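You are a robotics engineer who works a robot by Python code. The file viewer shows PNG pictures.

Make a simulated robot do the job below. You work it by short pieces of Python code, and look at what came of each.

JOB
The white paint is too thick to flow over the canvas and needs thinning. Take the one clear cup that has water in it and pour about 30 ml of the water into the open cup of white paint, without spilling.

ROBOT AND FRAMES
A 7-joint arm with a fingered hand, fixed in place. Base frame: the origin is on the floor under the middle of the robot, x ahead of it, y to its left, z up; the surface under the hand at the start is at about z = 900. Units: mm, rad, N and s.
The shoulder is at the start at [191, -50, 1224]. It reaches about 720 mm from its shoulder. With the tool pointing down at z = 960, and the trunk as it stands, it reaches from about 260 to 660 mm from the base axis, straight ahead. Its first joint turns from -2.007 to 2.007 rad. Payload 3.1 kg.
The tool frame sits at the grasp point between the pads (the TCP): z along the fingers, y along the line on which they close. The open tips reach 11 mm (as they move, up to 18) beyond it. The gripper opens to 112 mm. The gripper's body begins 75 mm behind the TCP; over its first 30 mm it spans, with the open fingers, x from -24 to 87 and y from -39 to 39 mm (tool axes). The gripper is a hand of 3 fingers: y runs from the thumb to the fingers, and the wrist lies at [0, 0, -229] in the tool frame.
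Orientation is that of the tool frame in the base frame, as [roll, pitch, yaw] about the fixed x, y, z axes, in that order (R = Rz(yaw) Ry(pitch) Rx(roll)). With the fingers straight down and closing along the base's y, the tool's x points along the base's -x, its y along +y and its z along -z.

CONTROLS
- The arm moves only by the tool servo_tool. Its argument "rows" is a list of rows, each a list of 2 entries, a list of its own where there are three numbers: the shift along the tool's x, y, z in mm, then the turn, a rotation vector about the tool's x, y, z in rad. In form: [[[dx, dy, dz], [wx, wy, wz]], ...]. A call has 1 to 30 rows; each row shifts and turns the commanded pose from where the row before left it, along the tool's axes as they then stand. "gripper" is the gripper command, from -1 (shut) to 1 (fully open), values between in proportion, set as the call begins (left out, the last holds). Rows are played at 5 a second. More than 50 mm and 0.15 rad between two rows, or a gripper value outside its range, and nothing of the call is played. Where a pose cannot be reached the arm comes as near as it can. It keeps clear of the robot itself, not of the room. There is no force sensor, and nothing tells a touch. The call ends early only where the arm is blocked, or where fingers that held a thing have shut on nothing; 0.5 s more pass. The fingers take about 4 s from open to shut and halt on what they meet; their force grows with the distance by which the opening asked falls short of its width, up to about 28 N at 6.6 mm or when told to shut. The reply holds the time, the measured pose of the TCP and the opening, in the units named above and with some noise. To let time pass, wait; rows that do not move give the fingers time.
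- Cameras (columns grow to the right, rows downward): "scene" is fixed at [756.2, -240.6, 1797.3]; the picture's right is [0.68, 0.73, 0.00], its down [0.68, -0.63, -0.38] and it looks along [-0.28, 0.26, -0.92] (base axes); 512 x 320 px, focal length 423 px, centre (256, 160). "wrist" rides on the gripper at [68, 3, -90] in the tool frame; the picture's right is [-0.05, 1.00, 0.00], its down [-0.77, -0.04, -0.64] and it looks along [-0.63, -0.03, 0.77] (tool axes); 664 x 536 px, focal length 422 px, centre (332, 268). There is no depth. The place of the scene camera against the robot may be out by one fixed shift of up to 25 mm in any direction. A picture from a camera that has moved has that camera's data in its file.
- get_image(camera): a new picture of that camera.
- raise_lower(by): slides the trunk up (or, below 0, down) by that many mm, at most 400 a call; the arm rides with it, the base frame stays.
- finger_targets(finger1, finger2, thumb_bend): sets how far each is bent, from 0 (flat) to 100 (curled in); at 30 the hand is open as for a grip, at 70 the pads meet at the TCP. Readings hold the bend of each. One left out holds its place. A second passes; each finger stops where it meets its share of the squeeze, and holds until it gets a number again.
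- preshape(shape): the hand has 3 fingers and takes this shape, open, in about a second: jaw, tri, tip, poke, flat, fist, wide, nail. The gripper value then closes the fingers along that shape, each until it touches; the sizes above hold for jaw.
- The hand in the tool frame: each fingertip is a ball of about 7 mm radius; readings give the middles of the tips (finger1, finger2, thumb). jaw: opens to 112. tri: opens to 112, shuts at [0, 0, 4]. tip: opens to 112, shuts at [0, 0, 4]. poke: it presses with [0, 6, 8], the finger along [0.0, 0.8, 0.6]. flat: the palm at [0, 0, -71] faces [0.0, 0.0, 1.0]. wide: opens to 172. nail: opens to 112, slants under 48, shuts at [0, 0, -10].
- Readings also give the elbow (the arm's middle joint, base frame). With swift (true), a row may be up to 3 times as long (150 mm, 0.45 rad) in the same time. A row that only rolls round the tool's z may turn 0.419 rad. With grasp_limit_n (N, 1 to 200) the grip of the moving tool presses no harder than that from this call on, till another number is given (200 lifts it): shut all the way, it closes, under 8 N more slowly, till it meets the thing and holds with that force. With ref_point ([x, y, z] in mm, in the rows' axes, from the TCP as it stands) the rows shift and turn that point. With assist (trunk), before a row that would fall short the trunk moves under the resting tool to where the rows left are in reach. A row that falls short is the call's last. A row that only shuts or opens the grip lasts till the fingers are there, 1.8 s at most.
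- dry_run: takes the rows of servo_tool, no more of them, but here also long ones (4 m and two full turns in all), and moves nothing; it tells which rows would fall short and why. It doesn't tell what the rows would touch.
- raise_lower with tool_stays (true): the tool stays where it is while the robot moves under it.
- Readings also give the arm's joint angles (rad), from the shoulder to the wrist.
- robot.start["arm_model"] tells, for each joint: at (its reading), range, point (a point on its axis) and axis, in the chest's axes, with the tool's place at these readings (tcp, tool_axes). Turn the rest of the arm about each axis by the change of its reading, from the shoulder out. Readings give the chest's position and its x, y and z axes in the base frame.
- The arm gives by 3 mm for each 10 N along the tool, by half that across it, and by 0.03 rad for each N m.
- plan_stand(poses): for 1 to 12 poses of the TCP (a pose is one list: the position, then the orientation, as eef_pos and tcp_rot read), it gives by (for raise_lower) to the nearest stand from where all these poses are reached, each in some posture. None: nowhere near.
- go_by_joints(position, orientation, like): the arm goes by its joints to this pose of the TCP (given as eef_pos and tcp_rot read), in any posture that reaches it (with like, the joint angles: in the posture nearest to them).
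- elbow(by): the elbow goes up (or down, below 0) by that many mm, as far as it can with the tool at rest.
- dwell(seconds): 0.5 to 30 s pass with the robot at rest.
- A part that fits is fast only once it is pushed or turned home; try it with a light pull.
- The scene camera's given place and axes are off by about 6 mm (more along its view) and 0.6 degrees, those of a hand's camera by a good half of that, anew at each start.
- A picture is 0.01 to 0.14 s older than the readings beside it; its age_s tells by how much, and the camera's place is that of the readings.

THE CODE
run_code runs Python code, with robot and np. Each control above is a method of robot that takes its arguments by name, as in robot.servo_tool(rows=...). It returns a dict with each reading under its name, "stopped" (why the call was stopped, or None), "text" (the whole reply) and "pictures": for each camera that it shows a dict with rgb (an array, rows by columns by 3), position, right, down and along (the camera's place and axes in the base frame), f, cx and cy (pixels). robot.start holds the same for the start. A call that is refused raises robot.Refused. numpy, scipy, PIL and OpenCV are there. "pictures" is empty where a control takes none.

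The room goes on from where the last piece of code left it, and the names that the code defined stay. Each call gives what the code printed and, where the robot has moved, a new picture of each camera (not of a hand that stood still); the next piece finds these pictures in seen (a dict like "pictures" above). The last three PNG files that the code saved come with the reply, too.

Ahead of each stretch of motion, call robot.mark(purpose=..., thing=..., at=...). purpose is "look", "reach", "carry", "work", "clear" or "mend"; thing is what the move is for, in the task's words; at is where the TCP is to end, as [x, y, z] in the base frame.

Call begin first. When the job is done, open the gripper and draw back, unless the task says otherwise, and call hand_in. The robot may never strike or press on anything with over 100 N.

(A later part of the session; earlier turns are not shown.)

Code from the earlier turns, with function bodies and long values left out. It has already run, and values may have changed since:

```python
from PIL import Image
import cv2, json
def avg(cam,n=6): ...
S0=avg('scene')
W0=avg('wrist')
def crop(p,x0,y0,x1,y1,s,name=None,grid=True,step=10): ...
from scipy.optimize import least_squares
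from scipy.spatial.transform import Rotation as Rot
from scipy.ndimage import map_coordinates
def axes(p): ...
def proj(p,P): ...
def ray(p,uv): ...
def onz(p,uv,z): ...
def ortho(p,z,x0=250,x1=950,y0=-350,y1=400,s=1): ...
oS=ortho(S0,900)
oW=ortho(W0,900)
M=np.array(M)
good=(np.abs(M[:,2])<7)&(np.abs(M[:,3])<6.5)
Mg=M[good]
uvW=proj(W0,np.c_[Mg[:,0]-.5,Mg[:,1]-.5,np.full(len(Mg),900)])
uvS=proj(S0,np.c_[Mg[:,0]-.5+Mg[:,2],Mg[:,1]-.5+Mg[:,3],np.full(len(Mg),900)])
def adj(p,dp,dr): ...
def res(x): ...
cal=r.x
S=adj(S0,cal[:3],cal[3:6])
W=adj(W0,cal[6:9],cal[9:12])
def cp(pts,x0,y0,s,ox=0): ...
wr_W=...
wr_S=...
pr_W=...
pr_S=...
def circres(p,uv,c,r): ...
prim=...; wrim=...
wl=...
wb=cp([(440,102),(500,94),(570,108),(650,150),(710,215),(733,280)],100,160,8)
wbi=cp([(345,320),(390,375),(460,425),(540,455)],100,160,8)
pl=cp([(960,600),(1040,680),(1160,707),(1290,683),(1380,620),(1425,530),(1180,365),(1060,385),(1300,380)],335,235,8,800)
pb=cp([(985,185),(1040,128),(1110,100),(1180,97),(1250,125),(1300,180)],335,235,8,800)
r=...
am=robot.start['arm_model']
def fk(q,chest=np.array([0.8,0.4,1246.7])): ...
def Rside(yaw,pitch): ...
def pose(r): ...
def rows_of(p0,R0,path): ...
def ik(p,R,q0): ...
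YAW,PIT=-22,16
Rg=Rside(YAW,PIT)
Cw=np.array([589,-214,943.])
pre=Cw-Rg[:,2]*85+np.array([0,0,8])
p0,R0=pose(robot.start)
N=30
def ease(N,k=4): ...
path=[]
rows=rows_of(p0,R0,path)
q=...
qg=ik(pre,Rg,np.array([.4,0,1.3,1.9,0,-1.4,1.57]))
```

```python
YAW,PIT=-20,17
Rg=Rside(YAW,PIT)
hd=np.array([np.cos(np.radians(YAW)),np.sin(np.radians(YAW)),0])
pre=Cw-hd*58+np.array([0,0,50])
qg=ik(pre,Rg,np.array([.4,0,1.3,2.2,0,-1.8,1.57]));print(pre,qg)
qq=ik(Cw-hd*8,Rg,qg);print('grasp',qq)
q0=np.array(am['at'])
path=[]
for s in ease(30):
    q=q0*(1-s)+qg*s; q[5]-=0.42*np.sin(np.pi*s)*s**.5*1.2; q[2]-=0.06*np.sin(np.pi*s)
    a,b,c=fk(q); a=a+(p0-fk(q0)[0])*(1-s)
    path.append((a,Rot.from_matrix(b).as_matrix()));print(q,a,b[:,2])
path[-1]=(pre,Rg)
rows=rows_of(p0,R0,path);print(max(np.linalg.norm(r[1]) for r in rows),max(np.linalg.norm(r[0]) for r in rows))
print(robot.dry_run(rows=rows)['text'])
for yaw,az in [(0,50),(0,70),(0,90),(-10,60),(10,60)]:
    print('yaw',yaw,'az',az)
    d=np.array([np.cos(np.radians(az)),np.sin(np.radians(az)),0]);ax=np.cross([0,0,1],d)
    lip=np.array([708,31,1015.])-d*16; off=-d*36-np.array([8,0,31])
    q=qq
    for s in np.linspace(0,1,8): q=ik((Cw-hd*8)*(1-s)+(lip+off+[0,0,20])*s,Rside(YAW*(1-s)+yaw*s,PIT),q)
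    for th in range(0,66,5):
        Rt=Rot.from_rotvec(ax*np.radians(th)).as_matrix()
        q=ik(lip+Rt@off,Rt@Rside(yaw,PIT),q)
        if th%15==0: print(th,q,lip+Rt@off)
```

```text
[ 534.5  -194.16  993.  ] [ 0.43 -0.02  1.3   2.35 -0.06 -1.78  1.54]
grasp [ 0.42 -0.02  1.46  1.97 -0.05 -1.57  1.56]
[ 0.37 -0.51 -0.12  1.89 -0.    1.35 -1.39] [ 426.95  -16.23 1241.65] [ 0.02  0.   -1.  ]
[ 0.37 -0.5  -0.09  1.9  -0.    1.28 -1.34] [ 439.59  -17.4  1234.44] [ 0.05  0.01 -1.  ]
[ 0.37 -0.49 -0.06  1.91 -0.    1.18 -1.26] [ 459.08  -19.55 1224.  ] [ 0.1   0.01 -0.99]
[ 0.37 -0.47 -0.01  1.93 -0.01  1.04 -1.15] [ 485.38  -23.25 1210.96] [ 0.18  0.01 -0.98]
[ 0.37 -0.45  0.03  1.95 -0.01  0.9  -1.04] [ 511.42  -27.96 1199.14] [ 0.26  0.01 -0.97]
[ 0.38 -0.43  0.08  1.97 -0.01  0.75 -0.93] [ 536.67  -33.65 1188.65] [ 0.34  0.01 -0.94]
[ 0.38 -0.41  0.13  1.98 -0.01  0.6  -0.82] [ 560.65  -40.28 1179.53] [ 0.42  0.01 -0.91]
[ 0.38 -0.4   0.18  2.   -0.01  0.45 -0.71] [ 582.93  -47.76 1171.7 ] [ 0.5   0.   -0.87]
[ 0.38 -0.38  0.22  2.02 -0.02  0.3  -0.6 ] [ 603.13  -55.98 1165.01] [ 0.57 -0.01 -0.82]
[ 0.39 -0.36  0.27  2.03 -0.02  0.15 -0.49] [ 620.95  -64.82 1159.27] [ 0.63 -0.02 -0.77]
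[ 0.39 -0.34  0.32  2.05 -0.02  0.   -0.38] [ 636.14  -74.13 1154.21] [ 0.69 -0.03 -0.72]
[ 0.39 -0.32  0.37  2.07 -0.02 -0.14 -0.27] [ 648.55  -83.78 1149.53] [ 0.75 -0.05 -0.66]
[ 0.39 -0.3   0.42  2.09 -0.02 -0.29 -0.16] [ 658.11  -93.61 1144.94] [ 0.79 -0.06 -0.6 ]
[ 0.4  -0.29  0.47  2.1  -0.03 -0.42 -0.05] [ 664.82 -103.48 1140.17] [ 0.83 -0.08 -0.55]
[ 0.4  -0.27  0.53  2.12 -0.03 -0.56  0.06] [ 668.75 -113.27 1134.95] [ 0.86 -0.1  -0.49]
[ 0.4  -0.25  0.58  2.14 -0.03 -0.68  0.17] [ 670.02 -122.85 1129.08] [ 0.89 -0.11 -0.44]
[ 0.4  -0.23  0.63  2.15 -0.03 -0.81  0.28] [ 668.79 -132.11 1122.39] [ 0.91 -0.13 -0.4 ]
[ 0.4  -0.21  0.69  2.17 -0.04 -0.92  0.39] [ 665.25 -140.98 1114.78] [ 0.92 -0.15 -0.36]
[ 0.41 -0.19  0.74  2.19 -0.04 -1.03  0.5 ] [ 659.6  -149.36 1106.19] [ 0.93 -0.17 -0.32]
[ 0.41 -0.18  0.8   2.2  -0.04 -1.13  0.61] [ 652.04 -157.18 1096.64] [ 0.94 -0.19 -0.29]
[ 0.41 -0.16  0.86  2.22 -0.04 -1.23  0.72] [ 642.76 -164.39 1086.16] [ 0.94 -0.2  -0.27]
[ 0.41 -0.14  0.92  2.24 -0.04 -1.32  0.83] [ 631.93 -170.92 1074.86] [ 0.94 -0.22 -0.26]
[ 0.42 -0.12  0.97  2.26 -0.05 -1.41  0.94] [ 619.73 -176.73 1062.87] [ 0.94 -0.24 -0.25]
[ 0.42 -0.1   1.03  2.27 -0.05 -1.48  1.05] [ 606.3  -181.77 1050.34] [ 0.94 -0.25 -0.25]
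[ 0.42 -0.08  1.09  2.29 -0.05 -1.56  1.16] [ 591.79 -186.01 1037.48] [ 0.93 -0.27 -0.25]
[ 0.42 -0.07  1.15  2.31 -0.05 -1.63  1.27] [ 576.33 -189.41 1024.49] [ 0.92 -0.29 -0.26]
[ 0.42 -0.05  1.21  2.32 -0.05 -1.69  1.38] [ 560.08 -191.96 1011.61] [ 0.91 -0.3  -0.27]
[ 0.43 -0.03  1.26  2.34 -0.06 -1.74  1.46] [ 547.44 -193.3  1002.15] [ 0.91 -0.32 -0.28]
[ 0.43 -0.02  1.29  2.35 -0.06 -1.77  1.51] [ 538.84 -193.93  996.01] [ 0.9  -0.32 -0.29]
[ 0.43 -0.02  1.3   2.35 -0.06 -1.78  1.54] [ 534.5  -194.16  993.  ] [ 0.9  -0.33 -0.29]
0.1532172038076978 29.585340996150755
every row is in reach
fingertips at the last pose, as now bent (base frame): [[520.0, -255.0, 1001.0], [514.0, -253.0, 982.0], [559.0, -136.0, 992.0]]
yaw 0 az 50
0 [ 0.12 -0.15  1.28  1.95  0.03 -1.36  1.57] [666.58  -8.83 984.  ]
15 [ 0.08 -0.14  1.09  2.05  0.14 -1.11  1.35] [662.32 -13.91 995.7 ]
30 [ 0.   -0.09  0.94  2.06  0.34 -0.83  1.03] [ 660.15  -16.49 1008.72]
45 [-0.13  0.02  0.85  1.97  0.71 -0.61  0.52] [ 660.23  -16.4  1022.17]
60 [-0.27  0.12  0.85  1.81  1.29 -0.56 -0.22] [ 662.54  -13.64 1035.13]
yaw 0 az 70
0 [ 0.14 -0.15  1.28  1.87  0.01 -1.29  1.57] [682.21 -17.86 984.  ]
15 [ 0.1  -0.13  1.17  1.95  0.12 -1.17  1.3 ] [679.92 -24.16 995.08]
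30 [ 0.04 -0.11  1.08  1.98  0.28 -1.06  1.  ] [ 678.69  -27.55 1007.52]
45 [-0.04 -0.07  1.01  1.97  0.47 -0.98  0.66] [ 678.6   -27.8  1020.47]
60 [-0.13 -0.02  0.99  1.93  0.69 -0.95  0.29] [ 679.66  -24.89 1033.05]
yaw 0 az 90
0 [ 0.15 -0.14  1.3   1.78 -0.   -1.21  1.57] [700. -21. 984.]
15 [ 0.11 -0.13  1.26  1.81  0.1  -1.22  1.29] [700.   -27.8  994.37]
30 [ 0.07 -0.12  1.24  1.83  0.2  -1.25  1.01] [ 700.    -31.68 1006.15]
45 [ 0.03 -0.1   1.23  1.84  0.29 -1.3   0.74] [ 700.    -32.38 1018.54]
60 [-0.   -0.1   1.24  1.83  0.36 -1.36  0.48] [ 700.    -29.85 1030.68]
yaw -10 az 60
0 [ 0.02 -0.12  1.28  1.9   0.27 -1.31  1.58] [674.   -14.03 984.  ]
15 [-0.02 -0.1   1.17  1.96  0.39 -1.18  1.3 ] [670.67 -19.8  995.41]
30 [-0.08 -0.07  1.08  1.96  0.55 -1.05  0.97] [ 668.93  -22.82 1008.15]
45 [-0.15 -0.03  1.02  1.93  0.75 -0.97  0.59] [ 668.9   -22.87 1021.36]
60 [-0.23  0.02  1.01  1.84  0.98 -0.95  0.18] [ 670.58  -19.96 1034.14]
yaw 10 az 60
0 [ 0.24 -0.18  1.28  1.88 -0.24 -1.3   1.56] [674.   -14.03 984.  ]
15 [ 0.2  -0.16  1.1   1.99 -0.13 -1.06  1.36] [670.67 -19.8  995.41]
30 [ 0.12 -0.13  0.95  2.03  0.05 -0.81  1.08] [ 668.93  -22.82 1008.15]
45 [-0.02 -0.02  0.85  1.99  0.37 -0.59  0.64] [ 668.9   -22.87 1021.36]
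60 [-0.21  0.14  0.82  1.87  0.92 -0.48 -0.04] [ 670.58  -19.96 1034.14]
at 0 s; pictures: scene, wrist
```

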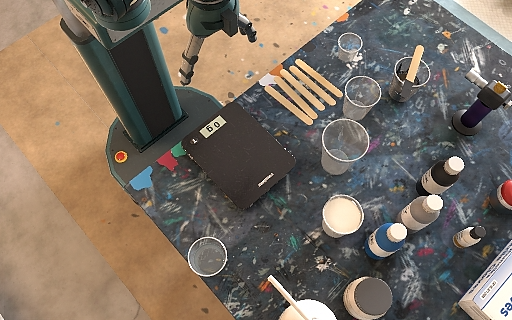

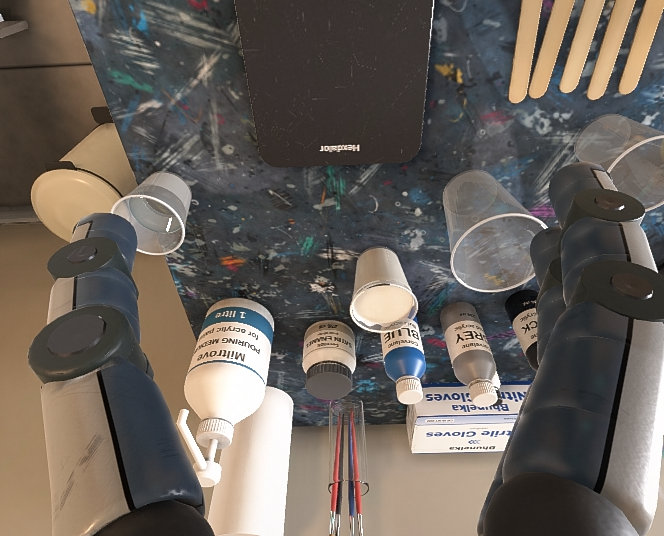

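```python
def mk(b):
    path=[]
    for s in ease(30):
        sp=s**1.25
        R=Rside(YAW*s,90+(PIT-90)*sp)@Rot.from_rotvec([0,0,-np.pi*(1-s)]).as_matrix()
        p=p0+(pre-p0)*s+np.array([b,0,0])*np.sin(np.pi*s)
        path.append((p,R))
    return path
for b in [55,75]:
    path=mk(b);q=q0.copy();print(b)
    for i,(p,R) in enumerate(path):
        q=ik(p,R,q)
        if i%3==2: print(q,p)
    rows=rows_of(p0,R0,path);print(max(np.linalg.norm(r[1]) for r in rows))
# nozzle tip of the pump bottle
def tri(obs):
    A=np.zeros((3,3));bb=np.zeros(3)
    for p,uv in obs:
        d=ray(p,uv)[0];d/=np.linalg.norm(d);Q=np.eye(3)-np.outer(d,d);A+=Q;bb+=Q@p['position']
    return np.linalg.solve(A,bb)
print('nozzle',tri([(S,(269.5,276.5)),(W,(184,411))]),'blue cap',tri([(S,(398,231)),(W,(410,396))]))
```

```text
55
[ 0.36 -0.46 -0.09  1.91 -0.    1.3  -1.27] [ 436.76  -25.61 1231.28]
[ 0.35 -0.37 -0.05  1.99 -0.01  1.07 -0.96] [ 467.33  -45.44 1203.25]
[ 0.33 -0.27 -0.01  2.1  -0.01  0.8  -0.65] [ 494.59  -65.27 1175.22]
[ 0.29 -0.15  0.04  2.22  0.    0.49 -0.35] [ 516.76  -85.1  1147.18]
[ 0.27 -0.07  0.12  2.35  0.12  0.13 -0.15] [ 532.7  -104.93 1119.15]
[ 0.48 -0.34  0.27  2.45  0.19 -0.27  0.23] [ 542.   -124.76 1091.12]
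[ 0.57 -0.44  0.49  2.52  0.14 -0.72  0.67] [ 545.08 -144.59 1063.08]
[ 0.62 -0.48  0.79  2.52  0.13 -1.18  1.07] [ 543.06 -164.42 1035.05]
[ 0.66 -0.49  1.13  2.41  0.14 -1.58  1.46] [ 537.74 -184.25 1007.02]
[ 0.68 -0.48  1.29  2.32  0.15 -1.74  1.64] [ 534.5  -194.16  993.  ]
0.1369670452252239
75
[ 0.36 -0.46 -0.08  1.89 -0.    1.3  -1.28] [ 440.23  -25.61 1231.28]
[ 0.35 -0.36 -0.01  1.95 -0.01  1.07 -0.97] [ 477.33  -45.44 1203.25]
[ 0.32 -0.27  0.05  2.03 -0.01  0.81 -0.65] [ 509.91  -65.27 1175.22]
[ 0.28 -0.15  0.11  2.13 -0.    0.51 -0.34] [ 535.55  -85.1  1147.18]
[ 0.25 -0.04  0.19  2.26  0.09  0.16 -0.12] [ 552.7  -104.93 1119.15]
[ 0.44 -0.29  0.32  2.37  0.18 -0.24  0.22] [ 560.8  -124.76 1091.12]
[ 0.54 -0.4   0.51  2.46  0.14 -0.68  0.67] [ 560.4  -144.59 1063.08]
[ 0.6  -0.44  0.79  2.48  0.13 -1.15  1.07] [ 553.06 -164.42 1035.05]
[ 0.64 -0.45  1.12  2.41  0.13 -1.57  1.45] [ 541.21 -184.25 1007.02]
[ 0.65 -0.44  1.29  2.33  0.13 -1.74  1.63] [ 534.5  -194.16  993.  ]
0.1369670452252239
nozzle [ 705.64 -169.14 1115.34] blue cap [ 798.61   59.69 1044.44]
at 0 s; pictures: none, as the robot has not moved
```

```python
path=mk(72);rows=rows_of(p0,R0,path)
t=robot.dry_run(rows=rows)['text'];print(t)
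assert t.startswith('every')
robot.mark(purpose='reach',thing='the clear cup with water',at=pre.round().tolist())
r=robot.servo_tool(rows=rows,gripper=1);print(r['text'])
cmd=(pre.copy(),Rg.copy())
W1=avg('wrist',4);r1=r
```

```text
every row is in reach
fingertips at the last pose, as now bent (base frame): [[520.0, -255.0, 1001.0], [514.0, -253.0, 981.0], [559.0, -136.0, 991.0]]
time: 7.2
eef_pos: [533.9, -195.1, 992.9]
tcp_rot: [3.137, -1.27, -0.342]
finger_gap: 111.9
shape: jaw
bend: [30.0, 30.0, 30.0]
fingertips: [[10.3, 62.1, 5.4], [-10.0, 62.6, 4.6], [-0.7, -63.6, 3.9]]
joint angles: [0.777, -0.649, 1.288, 2.292, 0.215, -1.7, 1.663]
elbow: [391.5, -129.8, 1277.6]
joints allow a turn about the tool's z of: [1.396, -4.538]
trunk travel left (down, up): [-821.0, 169.0]
chest position: [1.2, -0.1, 1246.8]
chest axes: [[1.0, 0.0, -0.0012], [0.0, 1.0, 0.0001], [0.0012, -0.0001, 1.0]]
at 7 s; pictures: scene, wrist
```

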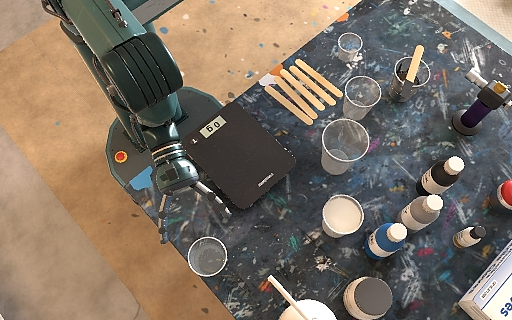

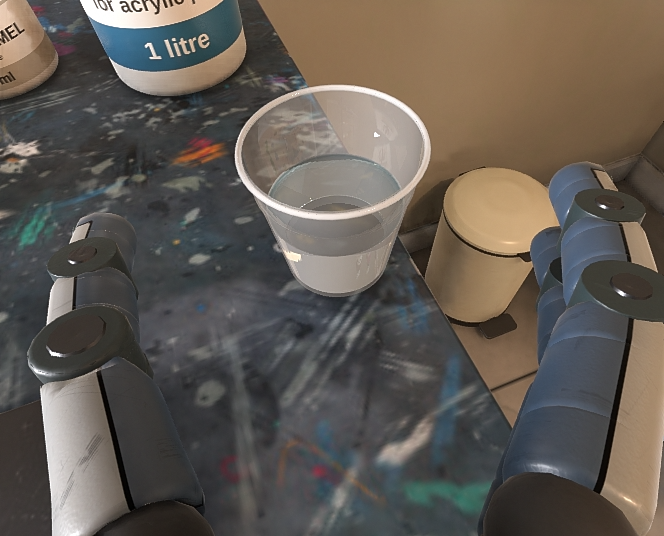

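```python
crop(W1,225,75,445,305,5,'a.png')
print({k:v for k,v in W1.items() if k!='rgb'})
```

```text
{'position': array([ 471.8, -174.8, 1084.2]), 'right': array([-0.35, -0.93, -0.04]), 'down': array([-0.77,  0.32, -0.55]), 'along': array([ 0.53, -0.16, -0.83]), 'f': 422.5, 'cx': 332.0, 'cy': 268.0, 'age_s': 0.035}
at 7 s; pictures: a.png
```

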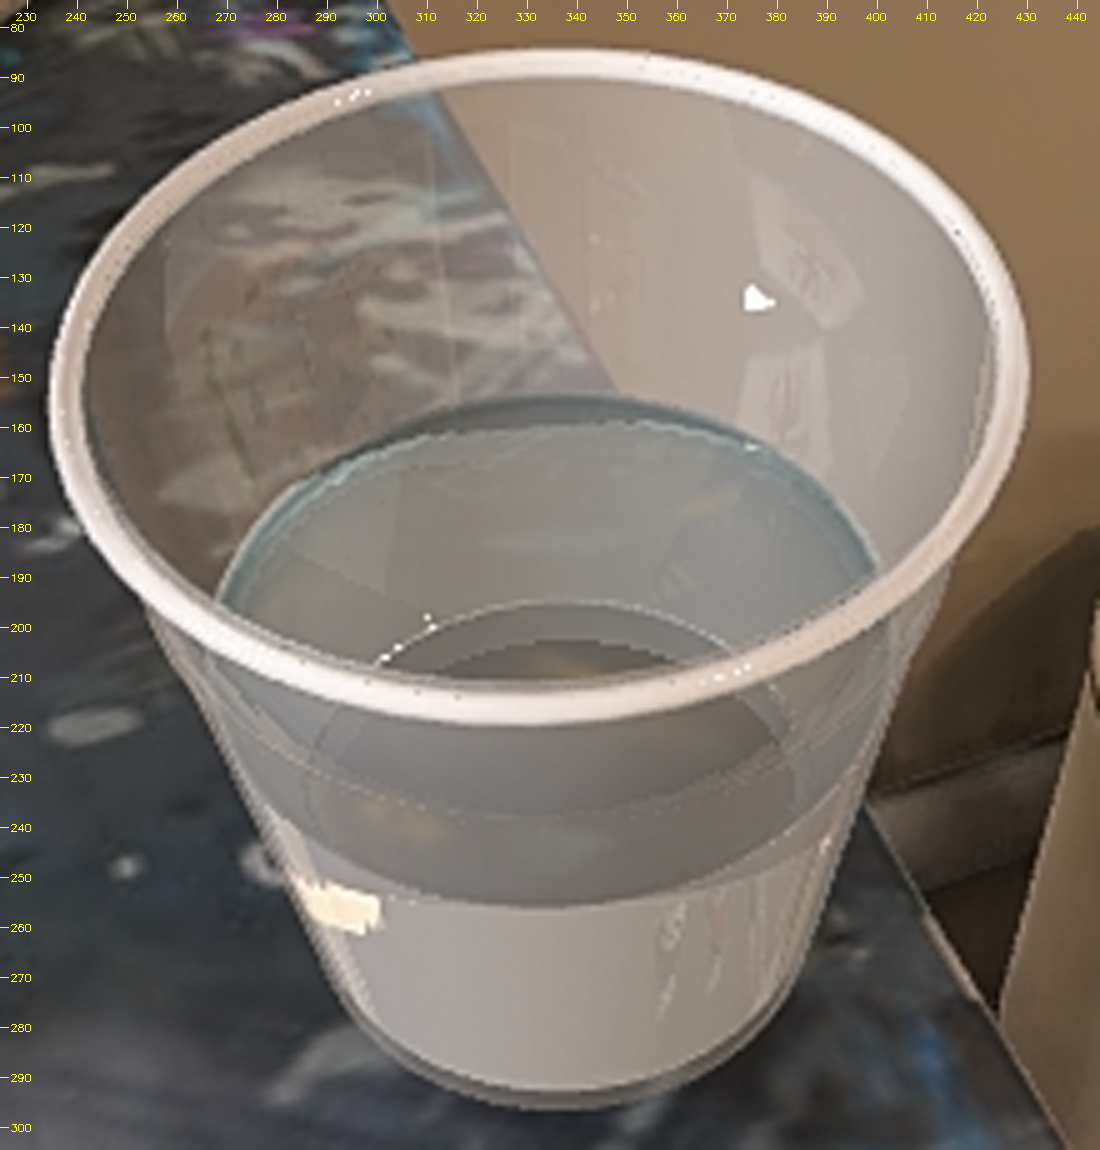

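```python
wr_1=cp([(66,400),(85,300),(150,210),(260,130),(400,80),(560,62),(700,76),(830,120),(935,195),(995,285),(1012,370),(995,460),(935,548),(840,622),(700,682),(520,708),(380,697),(250,655),(150,585),(88,500)],225,75,5)
wl_1=cp([(218,595),(250,525),(320,463),(430,412),(550,394),(660,406),(760,446),(830,502),(880,570),(835,795),(760,853),(660,893),(540,908),(430,898),(340,866),(280,822)],225,75,5)
wb_1=cp([(345,995),(385,1048),(460,1093),(555,1110),(650,1094),(730,1050),(780,1000)],225,75,5)
wbi_1=cp([(370,1002),(410,1045),(480,1080),(555,1091),(640,1077),(720,1040),(775,980)],225,75,5)
def adjc(p,dp,dr):
    A=axes(p); return adj(p,A.T@dp,A.T@dr)
def match(pa,pb,x0,x1,y0,y1,thr=.9,blur=1.0,srch=10,mask=None):
    s=2;oa=ortho(pa,900,x0,x1,y0,y1,s);ob=ortho(pb,900,x0,x1,y0,y1,s);oa_=cv2.GaussianBlur(oa,(0,0),blur);out=[];h=26;m=h+srch*s
    for i in range(m,oa.shape[0]-m,30):
        for j in range(m,oa.shape[1]-m,30):
            if (oa[i-h:i+h,j-h:j+h].sum(2)==0).any(): continue
            rr=cv2.matchTemplate(ob[i-m:i+m,j-m:j+m],oa_[i-h:i+h,j-h:j+h],cv2.TM_CCOEFF_NORMED);_,mx,_,(x,y)=cv2.minMaxLoc(rr);n=2*(m-h)
            if mx>thr and 0<x<n and 0<y<n:
                dx=.5*(rr[y,x-1]-rr[y,x+1])/(rr[y,x-1]-2*rr[y,x]+rr[y,x+1]); dy=.5*(rr[y-1,x]-rr[y+1,x])/(rr[y-1,x]-2*rr[y,x]+rr[y+1,x])
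                out.append((x0+i/s,y0+j/s,(y+dy-n/2)/s,(x+dx-n/2)/s))
    out=np.array(out);med=np.median(out[:,2:],0);out=out[np.abs(out[:,2:]-med).max(1)<3]
    z=np.full(len(out),900);print(len(out),med,out[:,2:].std(0))
    return proj(pa,np.c_[out[:,:2],z]),proj(pb,np.c_[out[:,:2]+out[:,2:],z])
m10=match(W1,W0,440,800,-260,-50,thr=.85)
def res2(x):
    s=adj(S0,x[:3],x[3:6]);w0=adjc(W0,x[6:9],x[9:12]+x[17:20]);w1=adjc(W1,x[6:9],x[9:12]+x[20:23]);z=900+x[12]
    c=x[13:16]
    return np.r_[(proj(s,onz(w0,uvW,z))-uvS).ravel()/0.2,(proj(w0,onz(w1,m10[0],z))-m10[1]).ravel()/0.3,
      circres(w0,wr_W,c,x[16])/.4,circres(s,wr_S,c,x[16])/.4,circres(w1,wr_1,c,x[16])/.2,
      x[:3]/15,x[3:6]/0.007,x[6:9]/2.5,x[9:12]/0.005,x[12]/3,x[17:]/0.0015]
rr=least_squares(res2,np.r_[np.zeros(13),wrim,np.zeros(6)],loss='soft_l1');x=cal2=rr.x
print(x[:3],x[3:6]*57.3,x[6:9],x[9:12]*57.3,x[12],x[13:17],x[17:]*57.3,np.median(np.abs(rr.fun)))
w1=adjc(W1,x[6:9],x[9:12]+x[20:23]);c=x[13:16]
for nm,a in [('wl',wl_1),('wb',wb_1),('wbi',wbi_1)]:
    q=least_squares(lambda y:circres(w1,a,[c[0],c[1],y[0]],y[1]),[930,30]);print(nm,q.x,q.fun.std())
w0=adjc(W0,x[6:9],x[9:12]+x[17:20]);S=adj(S0,x[:3],x[3:6])
q=least_squares(lambda x:np.r_[circres(w0,pr_W,x[:3],x[3]),circres(S,pr_S,x[:3],x[3])],prim);print('paint',q.x);prim=q.x
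```

```text
112 [-5.93  2.57] [0.96 0.59]
[ -4.05  -3.94 -11.72] [ 0.34 -0.15  0.33] [-0.59  2.46 -0.29] [-0.03  0.02 -0.02] -0.32496788673090576 [ 591.64 -214.73  974.18   36.1 ] [ 0.04 -0.01 -0.06 -0.05  0.01  0.05] 0.22972698458924395
wl [942.23  30.58] 0.2981756136931387
wb [900.38  25.43] 0.1422903999175798
wbi [901.99  24.2 ] 0.21970897777789608
paint [710.4   30.98 986.51  38.88]
at 7 s; pictures: none, as the robot has not moved
```

```python
Cw=np.array([592,-215,943.])
gp=Cw-Rg[:,2]*7
def go(path,**kw):
    global cmd
    rows=rows_of(cmd[0],cmd[1],path)
    r=robot.servo_tool(rows=rows,**kw)
    cmd=(path[-1][0].copy(),path[-1][1].copy())
    p,R=pose(r)
    print('t',r['time'],'stopped',r['stopped'],'pos',p,'err',p-cmd[0],np.degrees(Rot.from_matrix(R@cmd[1].T).as_rotvec()),'gap',r['finger_gap'],'q',r['joint angles'],r['fingertips'])
    return r
path=[]
for s in ease(8,3):
    p=pre+(gp-pre)*s; p[2]=pre[2]+(gp[2]-pre[2])*(1-(1-s)**1.4); path.append((p,Rg))
robot.mark(purpose='reach',thing='the clear cup with water',at=gp.round().tolist())
r=go(path,gripper=0.7)
W2=avg('wrist',3);r2=r
```

```text
t 9.2 stopped None pos [ 585.2 -214.   943.5] err [-0.51 -1.29 -1.55] [0.01 0.25 0.15] gap 93.7 q [0.754, -0.564, 1.457, 1.908, 0.154, -1.492, 1.604] [[10.7, 53.9, 3.1], [-10.0, 53.6, 3.9], [-0.1, -56.0, 3.4]]
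at 9 s; pictures: scene, wrist
```

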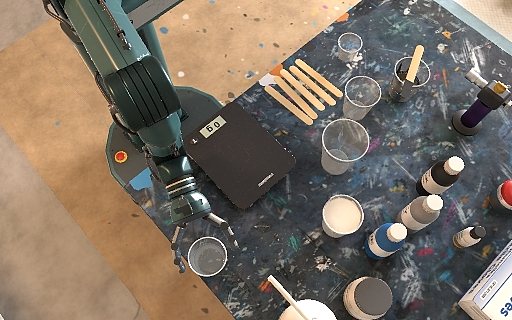

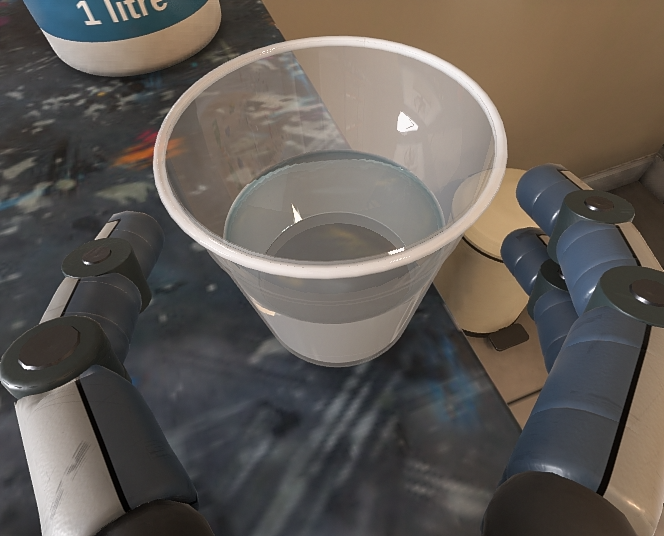

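```python
def circ3(c,r,n=np.array([0,0,1.]),N=120,a0=0,a1=2*np.pi):
    n=np.array(n,float)/np.linalg.norm(n);u=np.array([1.,0,0])-n*n[0];u/=np.linalg.norm(u);v=np.cross(n,u);a=np.linspace(a0,a1,N)
    return np.array(c)+r*(np.outer(np.cos(a),u)+np.outer(np.sin(a),v))
def overlay(p,curves,name,box=(0,0,664,536),s=2):
    im=crop(p,*box,s,step=20)
    for P,col in curves:
        for u,v in proj(p,P):
            if abs(u)<3000 and abs(v)<3000: cv2.circle(im,(int((u+.5-box[0])*s),int((v+.5-box[1])*s)),1,col,-1)
    Image.fromarray(im).save(name)
he=(cal2[6:9],cal2[9:12])
w2=adjc(W2,*he);p,R=pose(r2)
cur=[(circ3(cal2[13:16],36.1),(255,0,0)),(circ3([*cal2[13:15],942.2],30.6),(0,255,0)),(circ3([*cal2[13:15],900.4],25.4),(255,255,0))]
for t in r2['fingertips']:
    P=p+R@t;cur.append((circ3(P,7,P-w2['position'],30),(0,255,255)))
overlay(w2,cur,'a.png')
print(R.T@(np.array([*cal2[13:15],943])-p))
```

```text
[ 1.39 -1.5   6.17]
at 9 s; pictures: a.png
```

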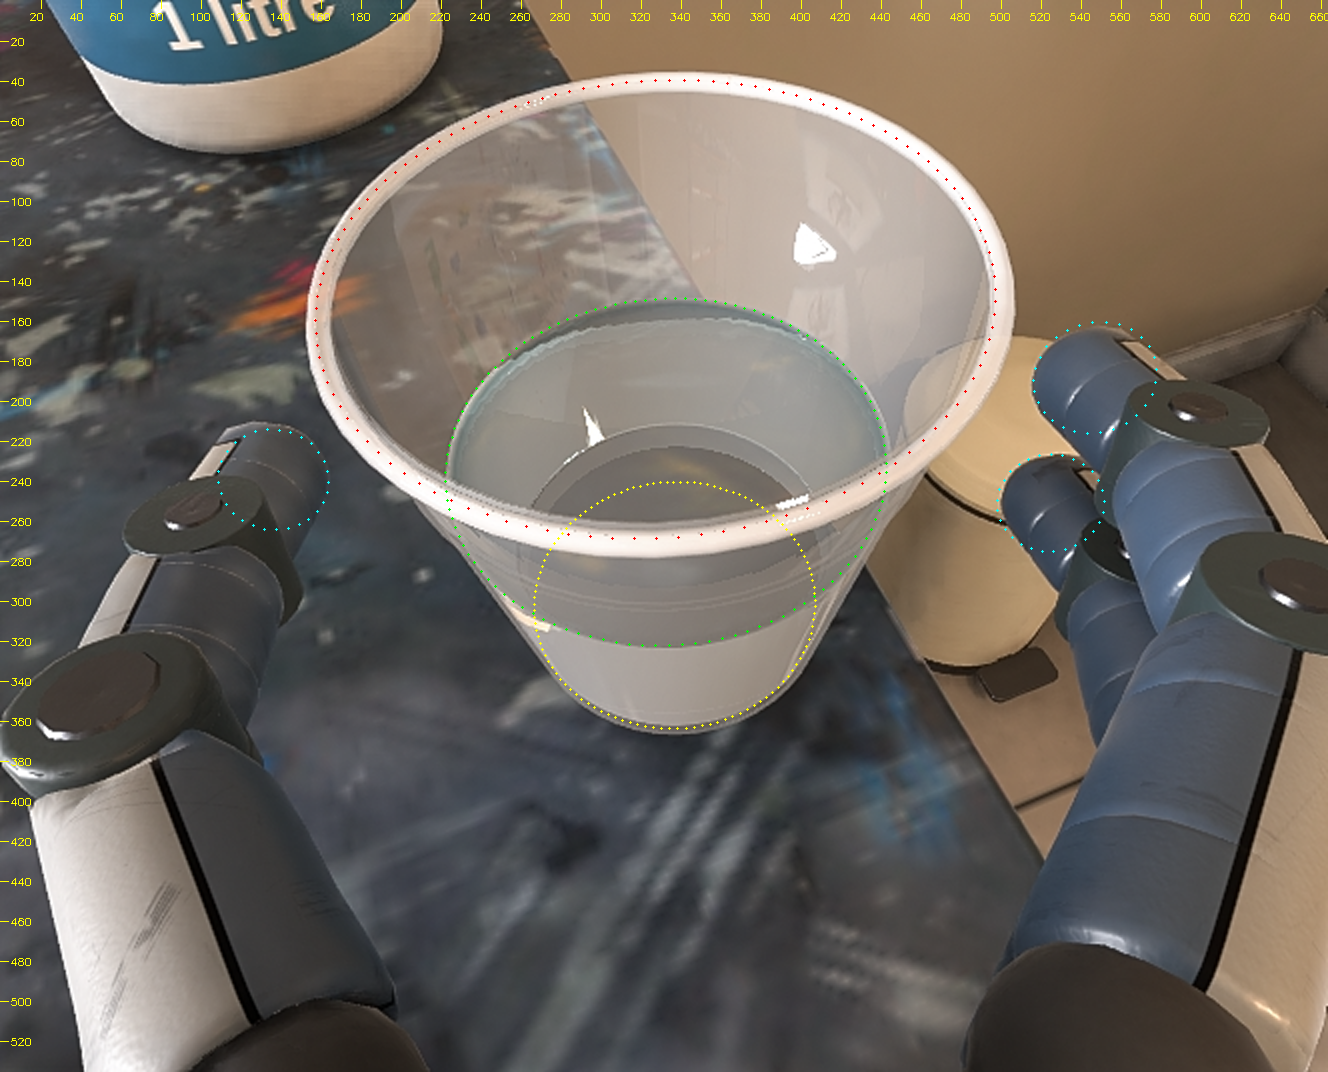

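```python
gp2=gp+hd*4.3-Rg[:,1]*0.8
robot.mark(purpose='reach',thing='the clear cup with water',at=gp2.round().tolist())
r=go([((gp+gp2)/2,Rg)]+[(gp2,Rg)]*8,gripper=-1,grasp_limit_n=8)
print(r['text'])
W3=avg('wrist',3);r3=r
w3=adjc(W3,*he);p,R=pose(r3)
cur=[(circ3(cal2[13:16],36.1),(255,0,0)),(circ3([*cal2[13:15],942.2],30.6),(0,255,0)),(circ3([*cal2[13:15],900.4],25.4),(255,255,0))]
overlay(w3,cur,'a.png')
```

```text
t 11.5 stopped None pos [ 588.3 -213.1  944.4] err [-1.72  0.33 -0.65] [0.01 0.25 0.15] gap 56.0 q [0.752, -0.56, 1.454, 1.894, 0.152, -1.477, 1.602] [[9.6, 33.3, 4.1], [-9.6, 31.8, 3.8], [0.0, -39.0, 3.1]]
time: 11.5
eef_pos: [588.3, -213.1, 944.4]
tcp_rot: [3.137, -1.27, -0.342]
finger_gap: 56.0
shape: jaw
bend: [51.0, 52.0, 49.0]
fingertips: [[9.6, 33.3, 4.1], [-9.6, 31.8, 3.8], [0.0, -39.0, 3.1]]
joint angles: [0.752, -0.56, 1.454, 1.894, 0.152, -1.477, 1.602]
elbow: [396.7, -141.0, 1239.9]
joints allow a turn about the tool's z of: [1.396, -4.538]
trunk travel left (down, up): [-821.0, 169.0]
chest position: [2.2, -0.1, 1247.0]
chest axes: [[1.0, 0.0, -0.0014], [0.0, 1.0, 0.0001], [0.0014, -0.0001, 1.0]]
at 11 s; pictures: scene, wrist, a.png
```

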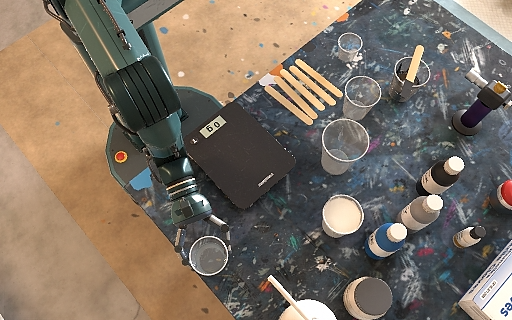

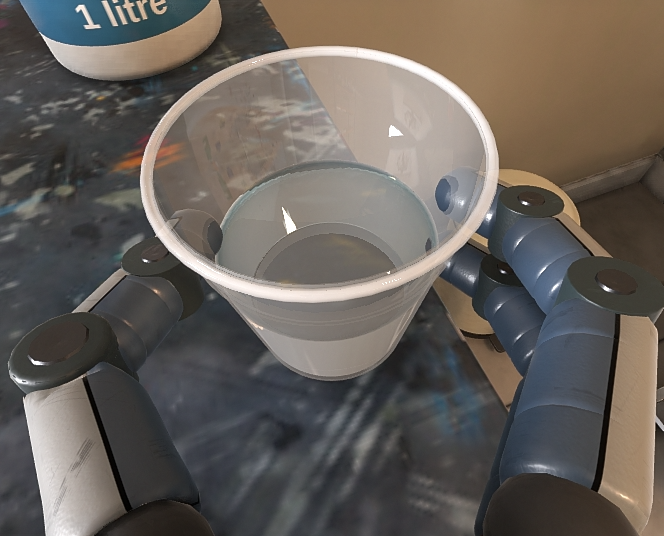

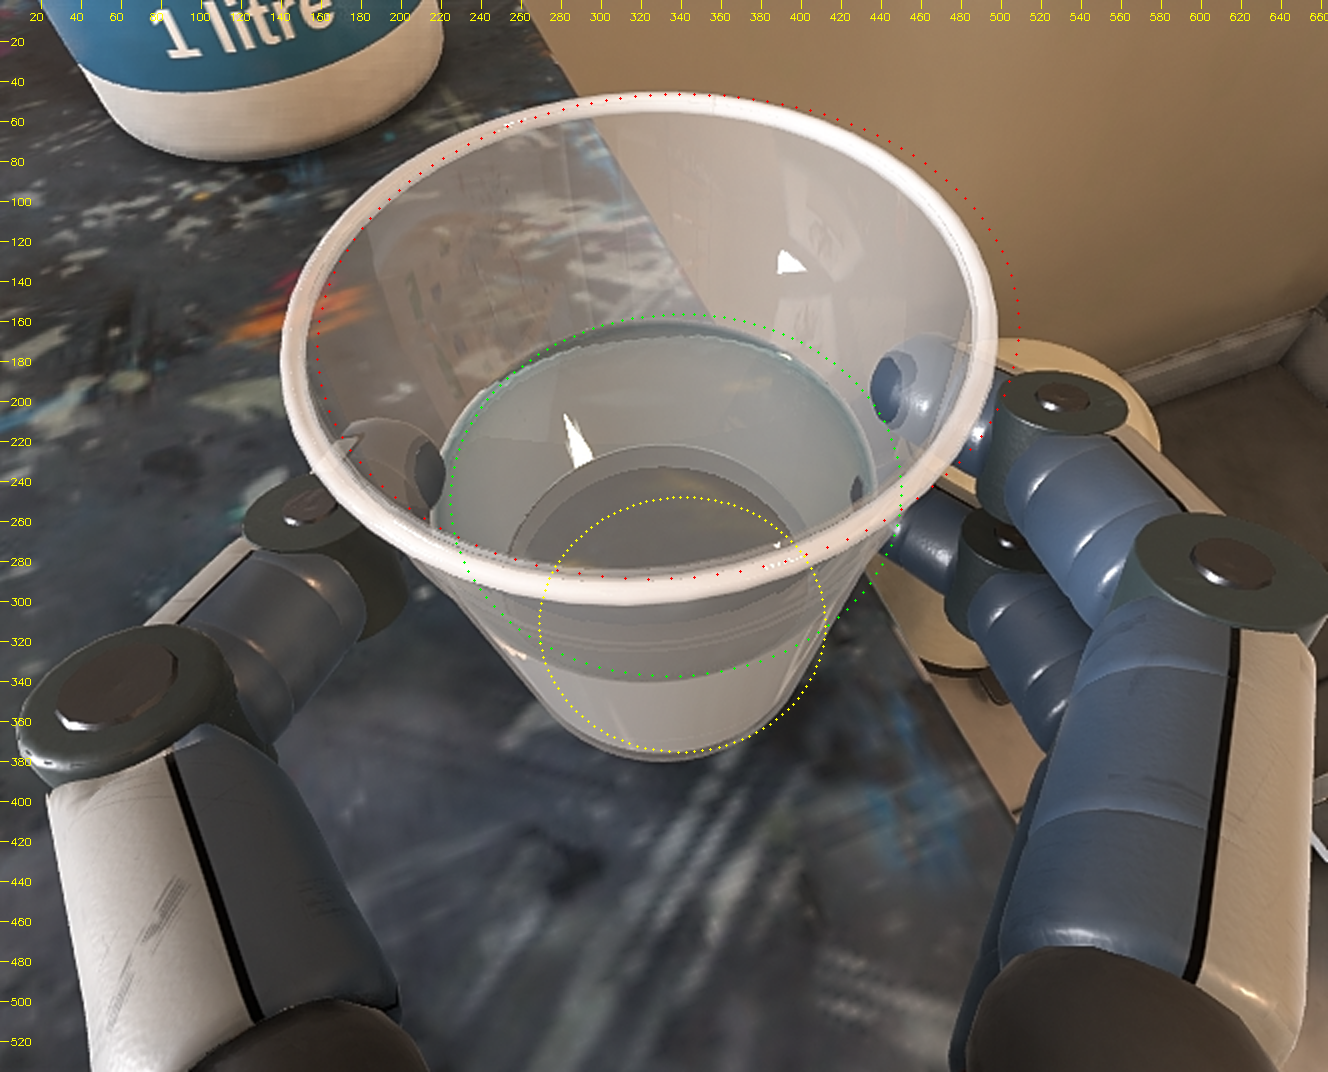

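```python
def frame(n):
    n=np.array(n,float)/np.linalg.norm(n);u=np.array([1.,0,0])-n*n[0];u/=np.linalg.norm(u);return u,np.cross(n,u),n
def gray(p,s=0.8): return cv2.GaussianBlur(p['rgb'].astype(np.float32).mean(2),(0,0),s)
def edge_search(p,G,P,sign,k):
    uv=proj(p,P);t=np.gradient(uv,axis=0);t/=np.linalg.norm(t,axis=1)[:,None];nn=np.c_[t[:,1],-t[:,0]]
    if np.mean(np.sum(nn*(uv-uv.mean(0)),1))<0: nn=-nn
    o=np.arange(-k,k+.01,.25);Q=uv[:,None]+nn[:,None]*o[None,:,None]
    I=map_coordinates(G,[Q[...,1],Q[...,0]],order=3,mode='nearest');g=np.gradient(I,axis=1)*4
    g=np.abs(g) if sign==0 else g*sign
    j=g.argmax(1);ok=(j>0)&(j<len(o)-1)&(g.max(1)>2)&(uv[:,0]>k)&(uv[:,0]<G.shape[1]-k)&(uv[:,1]>k)&(uv[:,1]<G.shape[0]-k)
    return Q[np.arange(len(j)),j][ok]
def sil(p,c,n,R_,rho,side,N=160):
    P=circ3(c,R_,n,N);t=np.cross(frame(n)[2],P-c);v=P-p['position'];m=np.cross(t,v);m/=np.linalg.norm(m,axis=1)[:,None]
    m*=np.sign(np.sum(m*(P-c)));return P+side*rho*m
def raydist(p,uv,c,n,R_):
    # signed distance (mm) of pixel rays from a circle, + outside
    d=ray(p,uv);d/=np.linalg.norm(d,axis=1)[:,None];u,v,n=frame(n);o=p['position']
    X=o+d*(((c-o)@n)/(d@n))[:,None]-c;a=np.arctan2(X@v,X@u);sg=np.sign(np.linalg.norm(X,axis=1)-R_)
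    for it in range(4):
        e=np.outer(np.cos(a),u)+np.outer(np.sin(a),v);t=R_*np.cross(n,e);w=c+R_*e-o
        w=w-d*np.sum(w*d,1)[:,None];t=t-d*np.sum(t*d,1)[:,None];a=a-np.sum(w*t,1)/np.sum(t*t,1)
    return sg*np.linalg.norm(w,axis=1)
def neararc(p,c,n,r,half,far=False,N=50):
    u,v,_=frame(n);d=p['position']-c;a=np.arctan2(d@v,d@u)+(np.pi if far else 0);return circ3(c,r,n,N,a-half,a+half)
Z=np.array([0,0,1.])
# model from the two untouched views
E=[]
for w in (w1,w2):
    G=gray(w);c=cal2[13:16];k=3
    E.append(dict(ro=edge_search(w,G,sil(w,c,Z,36.1,1.3,1),-1,k),ri=edge_search(w,G,sil(w,c,Z,36.1,1.3,-1),1,k),
      bi=edge_search(w,G,neararc(w,np.r_[c[:2],902],Z,24.2,1.0),-1,2),bo=edge_search(w,G,neararc(w,np.r_[c[:2],900.2],Z,25.5,1.0),-1,2),
      l=np.r_[edge_search(w,G,neararc(w,np.r_[c[:2],942.2],Z,30.6,.7),1,3),edge_search(w,G,neararc(w,np.r_[c[:2],942.2],Z,30.6,1.2,True),1,2)]))
def resm(x):
    out=[]
    for i,(w,e) in enumerate(zip((w1,w2),E)):
        c=x[:3]+(x[11:14] if i else 0)
        out+=[raydist(w,e['ro'],c,Z,x[3])-x[4],raydist(w,e['ri'],c,Z,x[3])+x[4],raydist(w,e['bi'],c-Z*x[5],Z,x[6]),raydist(w,e['bo'],c-Z*x[7],Z,x[8]),raydist(w,e['l'],c-Z*x[9],Z,x[10])]
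    return np.r_[np.concatenate(out)/.1,x[11:14]/.3,(x[3]-36.1)/.1]
q=least_squares(resm,np.r_[cal2[13:17],1.3,72.2,24.2,74,25.5,32,30.6,0,0,0],loss='soft_l1');mod=q.x;print(mod,np.median(np.abs(q.fun)))
def fitcup(w,c,n,ks=(14,8,4,2.5)):
    G=gray(w);c=np.array(c,float);n=np.array(n,float)
    for k in ks:
        ro=edge_search(w,G,sil(w,c,n,mod[3],mod[4],1),-1,k);ri=edge_search(w,G,sil(w,c,n,mod[3],mod[4],-1),1,k)
        u,v,n=frame(n)
        def f(x):
            nn=n+u*x[3]+v*x[4];return np.r_[raydist(w,ro,x[:3],nn,mod[3])-mod[4],raydist(w,ri,x[:3],nn,mod[3])+mod[4]]/.1
        q=least_squares(f,np.r_[c,0,0],loss='soft_l1' if k>3 else 'cauchy');c=q.x[:3];n=n+u*q.x[3]+v*q.x[4];n/=np.linalg.norm(n)
    return c,n,np.median(np.abs(q.fun))*.1
for w in (w2,w3):
    c,n,e=fitcup(w,mod[:3],Z);print(c,np.degrees(n[:2]),e)
```

```text
[ 510.59 -187.26 1046.69   12.04    0.39   23.38    8.53   25.      8.36   10.64   10.17   33.02  -12.14  -32.43] 0.3389449148509155
[ 514.54 -185.02 1045.84] [ -5.86 -14.15] 0.026647562195991598
[ 510.6  -187.44 1046.67] [0.22 0.23] 0.034505722643138115
at 11 s; pictures: none, as the robot has not moved
```

```python
def resm(x):
    out=[]
    for i,(w,e) in enumerate(zip((w1,w2),E)):
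        c=x[:3]+(x[11:14] if i else 0);s=422/np.linalg.norm(c-w['position'])/.4
        out+=[s*np.r_[raydist(w,e['ro'],c,Z,x[3])-x[4],raydist(w,e['ri'],c,Z,x[3])+x[4],raydist(w,e['bi'],c-Z*x[5],Z,x[6]),raydist(w,e['bo'],c-Z*x[7],Z,x[8]),raydist(w,e['l'],c-Z*x[9],Z,x[10])]]
    return np.r_[np.concatenate(out),x[11:14]/.5,(x[3]-36.1)*1000]
q=least_squares(resm,np.r_[cal2[13:17],1.3,72.2,24.2,74,25.5,32,30.6,0,0,0],loss='soft_l1');mod=q.x;print(mod,np.median(np.abs(q.fun)))
for w in (w2,w3):
    c,n,e=fitcup(w,mod[:3],Z);print(c,np.degrees(n[:2]),e)
p,R=pose(r3);cT=R.T@(c-p);nT=R.T@n;print(cT,nT)
overlay(w3,[(sil(w3,c,n,mod[3],mod[4],1),(255,0,0)),(sil(w3,c,n,mod[3],mod[4],-1),(255,0,0)),(circ3(c-n*mod[9],mod[10]),(0,255,0)),(circ3(c-n*mod[7],mod[8],n),(255,255,0))],'a.png',(120,30,520,400),3)
```

```text
[ 591.77 -214.9   973.92   36.1     1.19   70.2    25.5    75.14   24.9    31.91   30.52   -0.58   -0.06    0.28] 0.7121034660364873
[ 590.88 -214.99  974.32] [-0.03 -0.11] 0.055488599853288245
[ 592.51 -211.91  973.02] [-0.74 -0.02] 0.048751067115814894
[28.39 -2.51 -5.08] [ 0.95  0.01 -0.31]
at 11 s; pictures: a.png
```

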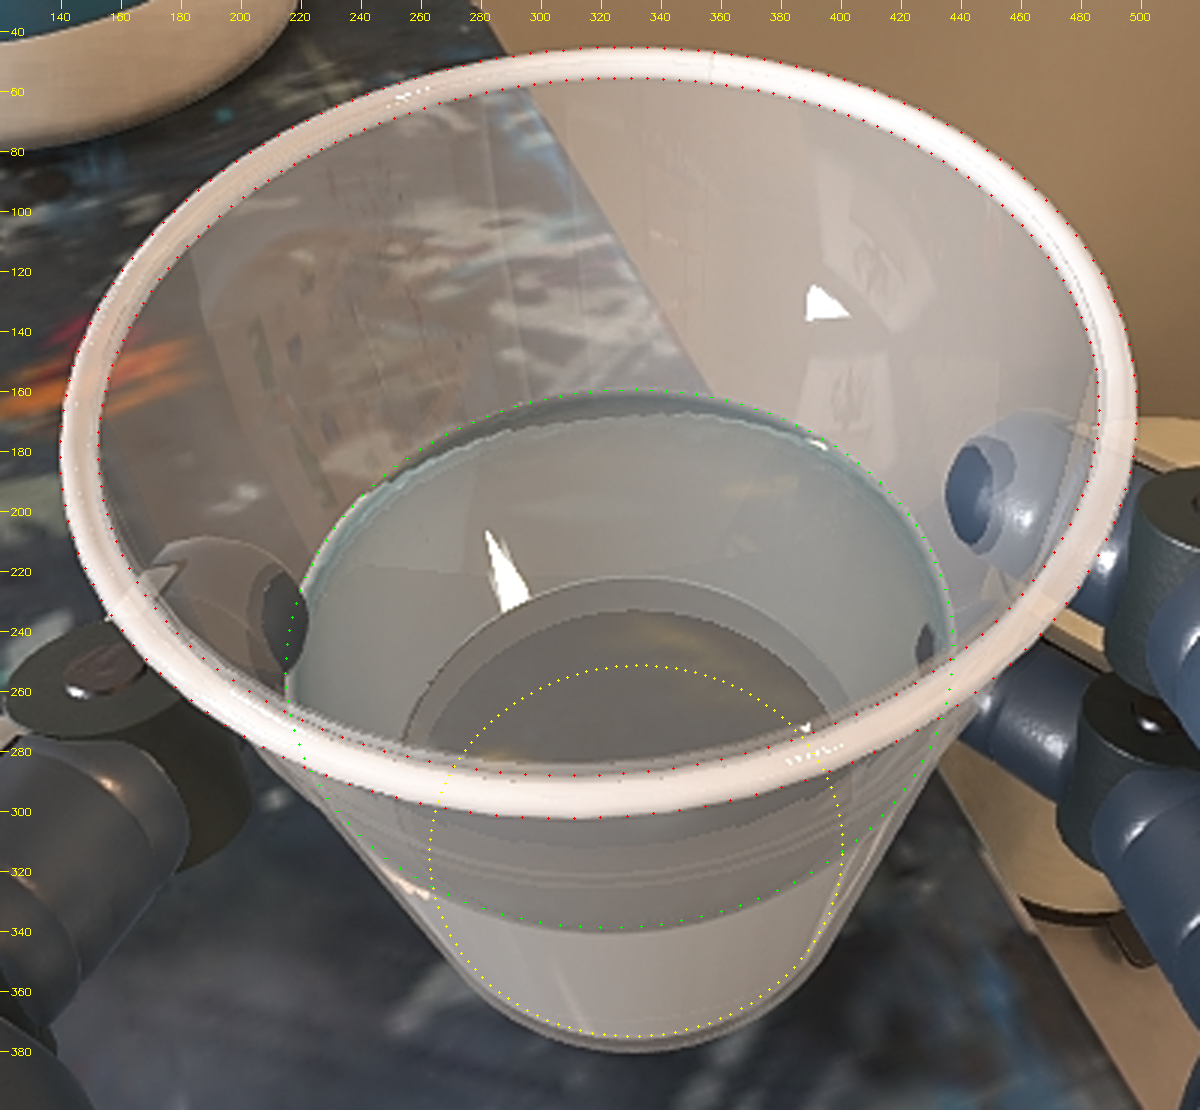

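```python
AZ=60;d=np.array([np.cos(np.radians(AZ)),np.sin(np.radians(AZ)),0]);ax=np.cross(Z,d)
YP=5;Rp=Rside(YP,PIT)
stage=np.r_[prim[:2],1032]-d*100-Rp@cT
print(stage)
def bez(P,s):
    P=[np.array(p,float) for p in P]
    while len(P)>1: P=[a*(1-s)+b*s for a,b in zip(P[:-1],P[1:])]
    return P[0]
def smooth(N): t=np.arange(1,N+1)/N; return t*t*(3-2*t)
ctrl=[gp2,gp2+[0,0,55],gp2+[10,25,62],stage]
path=[]
for s in smooth(20):
    p=bez(ctrl,s);f=np.clip((p[1]-gp2[1])/(stage[1]-gp2[1]),0,1);path.append((p,Rside(YAW+(YP-YAW)*f,PIT)))
t=robot.dry_run(rows=rows_of(*cmd,path))['text'];print(t);assert t.startswith('every')
robot.mark(purpose='carry',thing='the clear cup with water',at=stage.round().tolist())
r=go(path)
def track(r,n_=3):
    global cT,nT
    w=adjc(avg('wrist',n_),*he)
    # tool pose consistent with the picture's camera data
    R=axes(w).T@CAMR;p=w['position']-R@CAMP
    c,n,e=fitcup(w,p+R@cT,R@nT,ks=(8,4,2.5));cT=R.T@(c-p);nT=R.T@n
    print('cup',c,'tilt',np.degrees(np.arccos(n[2])).round(2),'az',np.degrees(np.arctan2(n[1],n[0])).round(1),'err',round(e,3),'in tool',cT,np.degrees(nT[1:]))
    return w,c,n
p,R=pose(r3);CAMR=axes(w3)@R;CAMP=R.T@(w3['position']-p);print(CAMP)
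w4,c4,n4=track(r);r4=r
crop(w4,0,40,260,330,4,'a.png')
```

```text
[ 657.19  -58.43 1003.36]
every row is in reach
fingertips at the last pose, as now bent (base frame): [[666.0, -91.0, 1011.0], [660.0, -90.0, 992.0], [656.0, -20.0, 1002.0]]
t 16.0 stopped None pos [ 656.6  -57.2 1004.2] err [-0.59  1.23  0.84] [-0.28  0.04  0.22] gap 54.8 q [0.618, -0.637, 1.213, 1.939, -0.066, -1.283, 1.564] [[9.5, 32.6, 4.1], [-10.2, 31.0, 3.9], [0.0, -39.0, 3.1]]
[ 65.6    2.07 -91.02]
cup [ 660.59  -53.24 1031.97] tilt 1.73 az -168.0 err 0.053 in tool [27.7  -2.77 -4.36] [  0.55 -18.49]
at 16 s; pictures: scene, wrist, a.png
```

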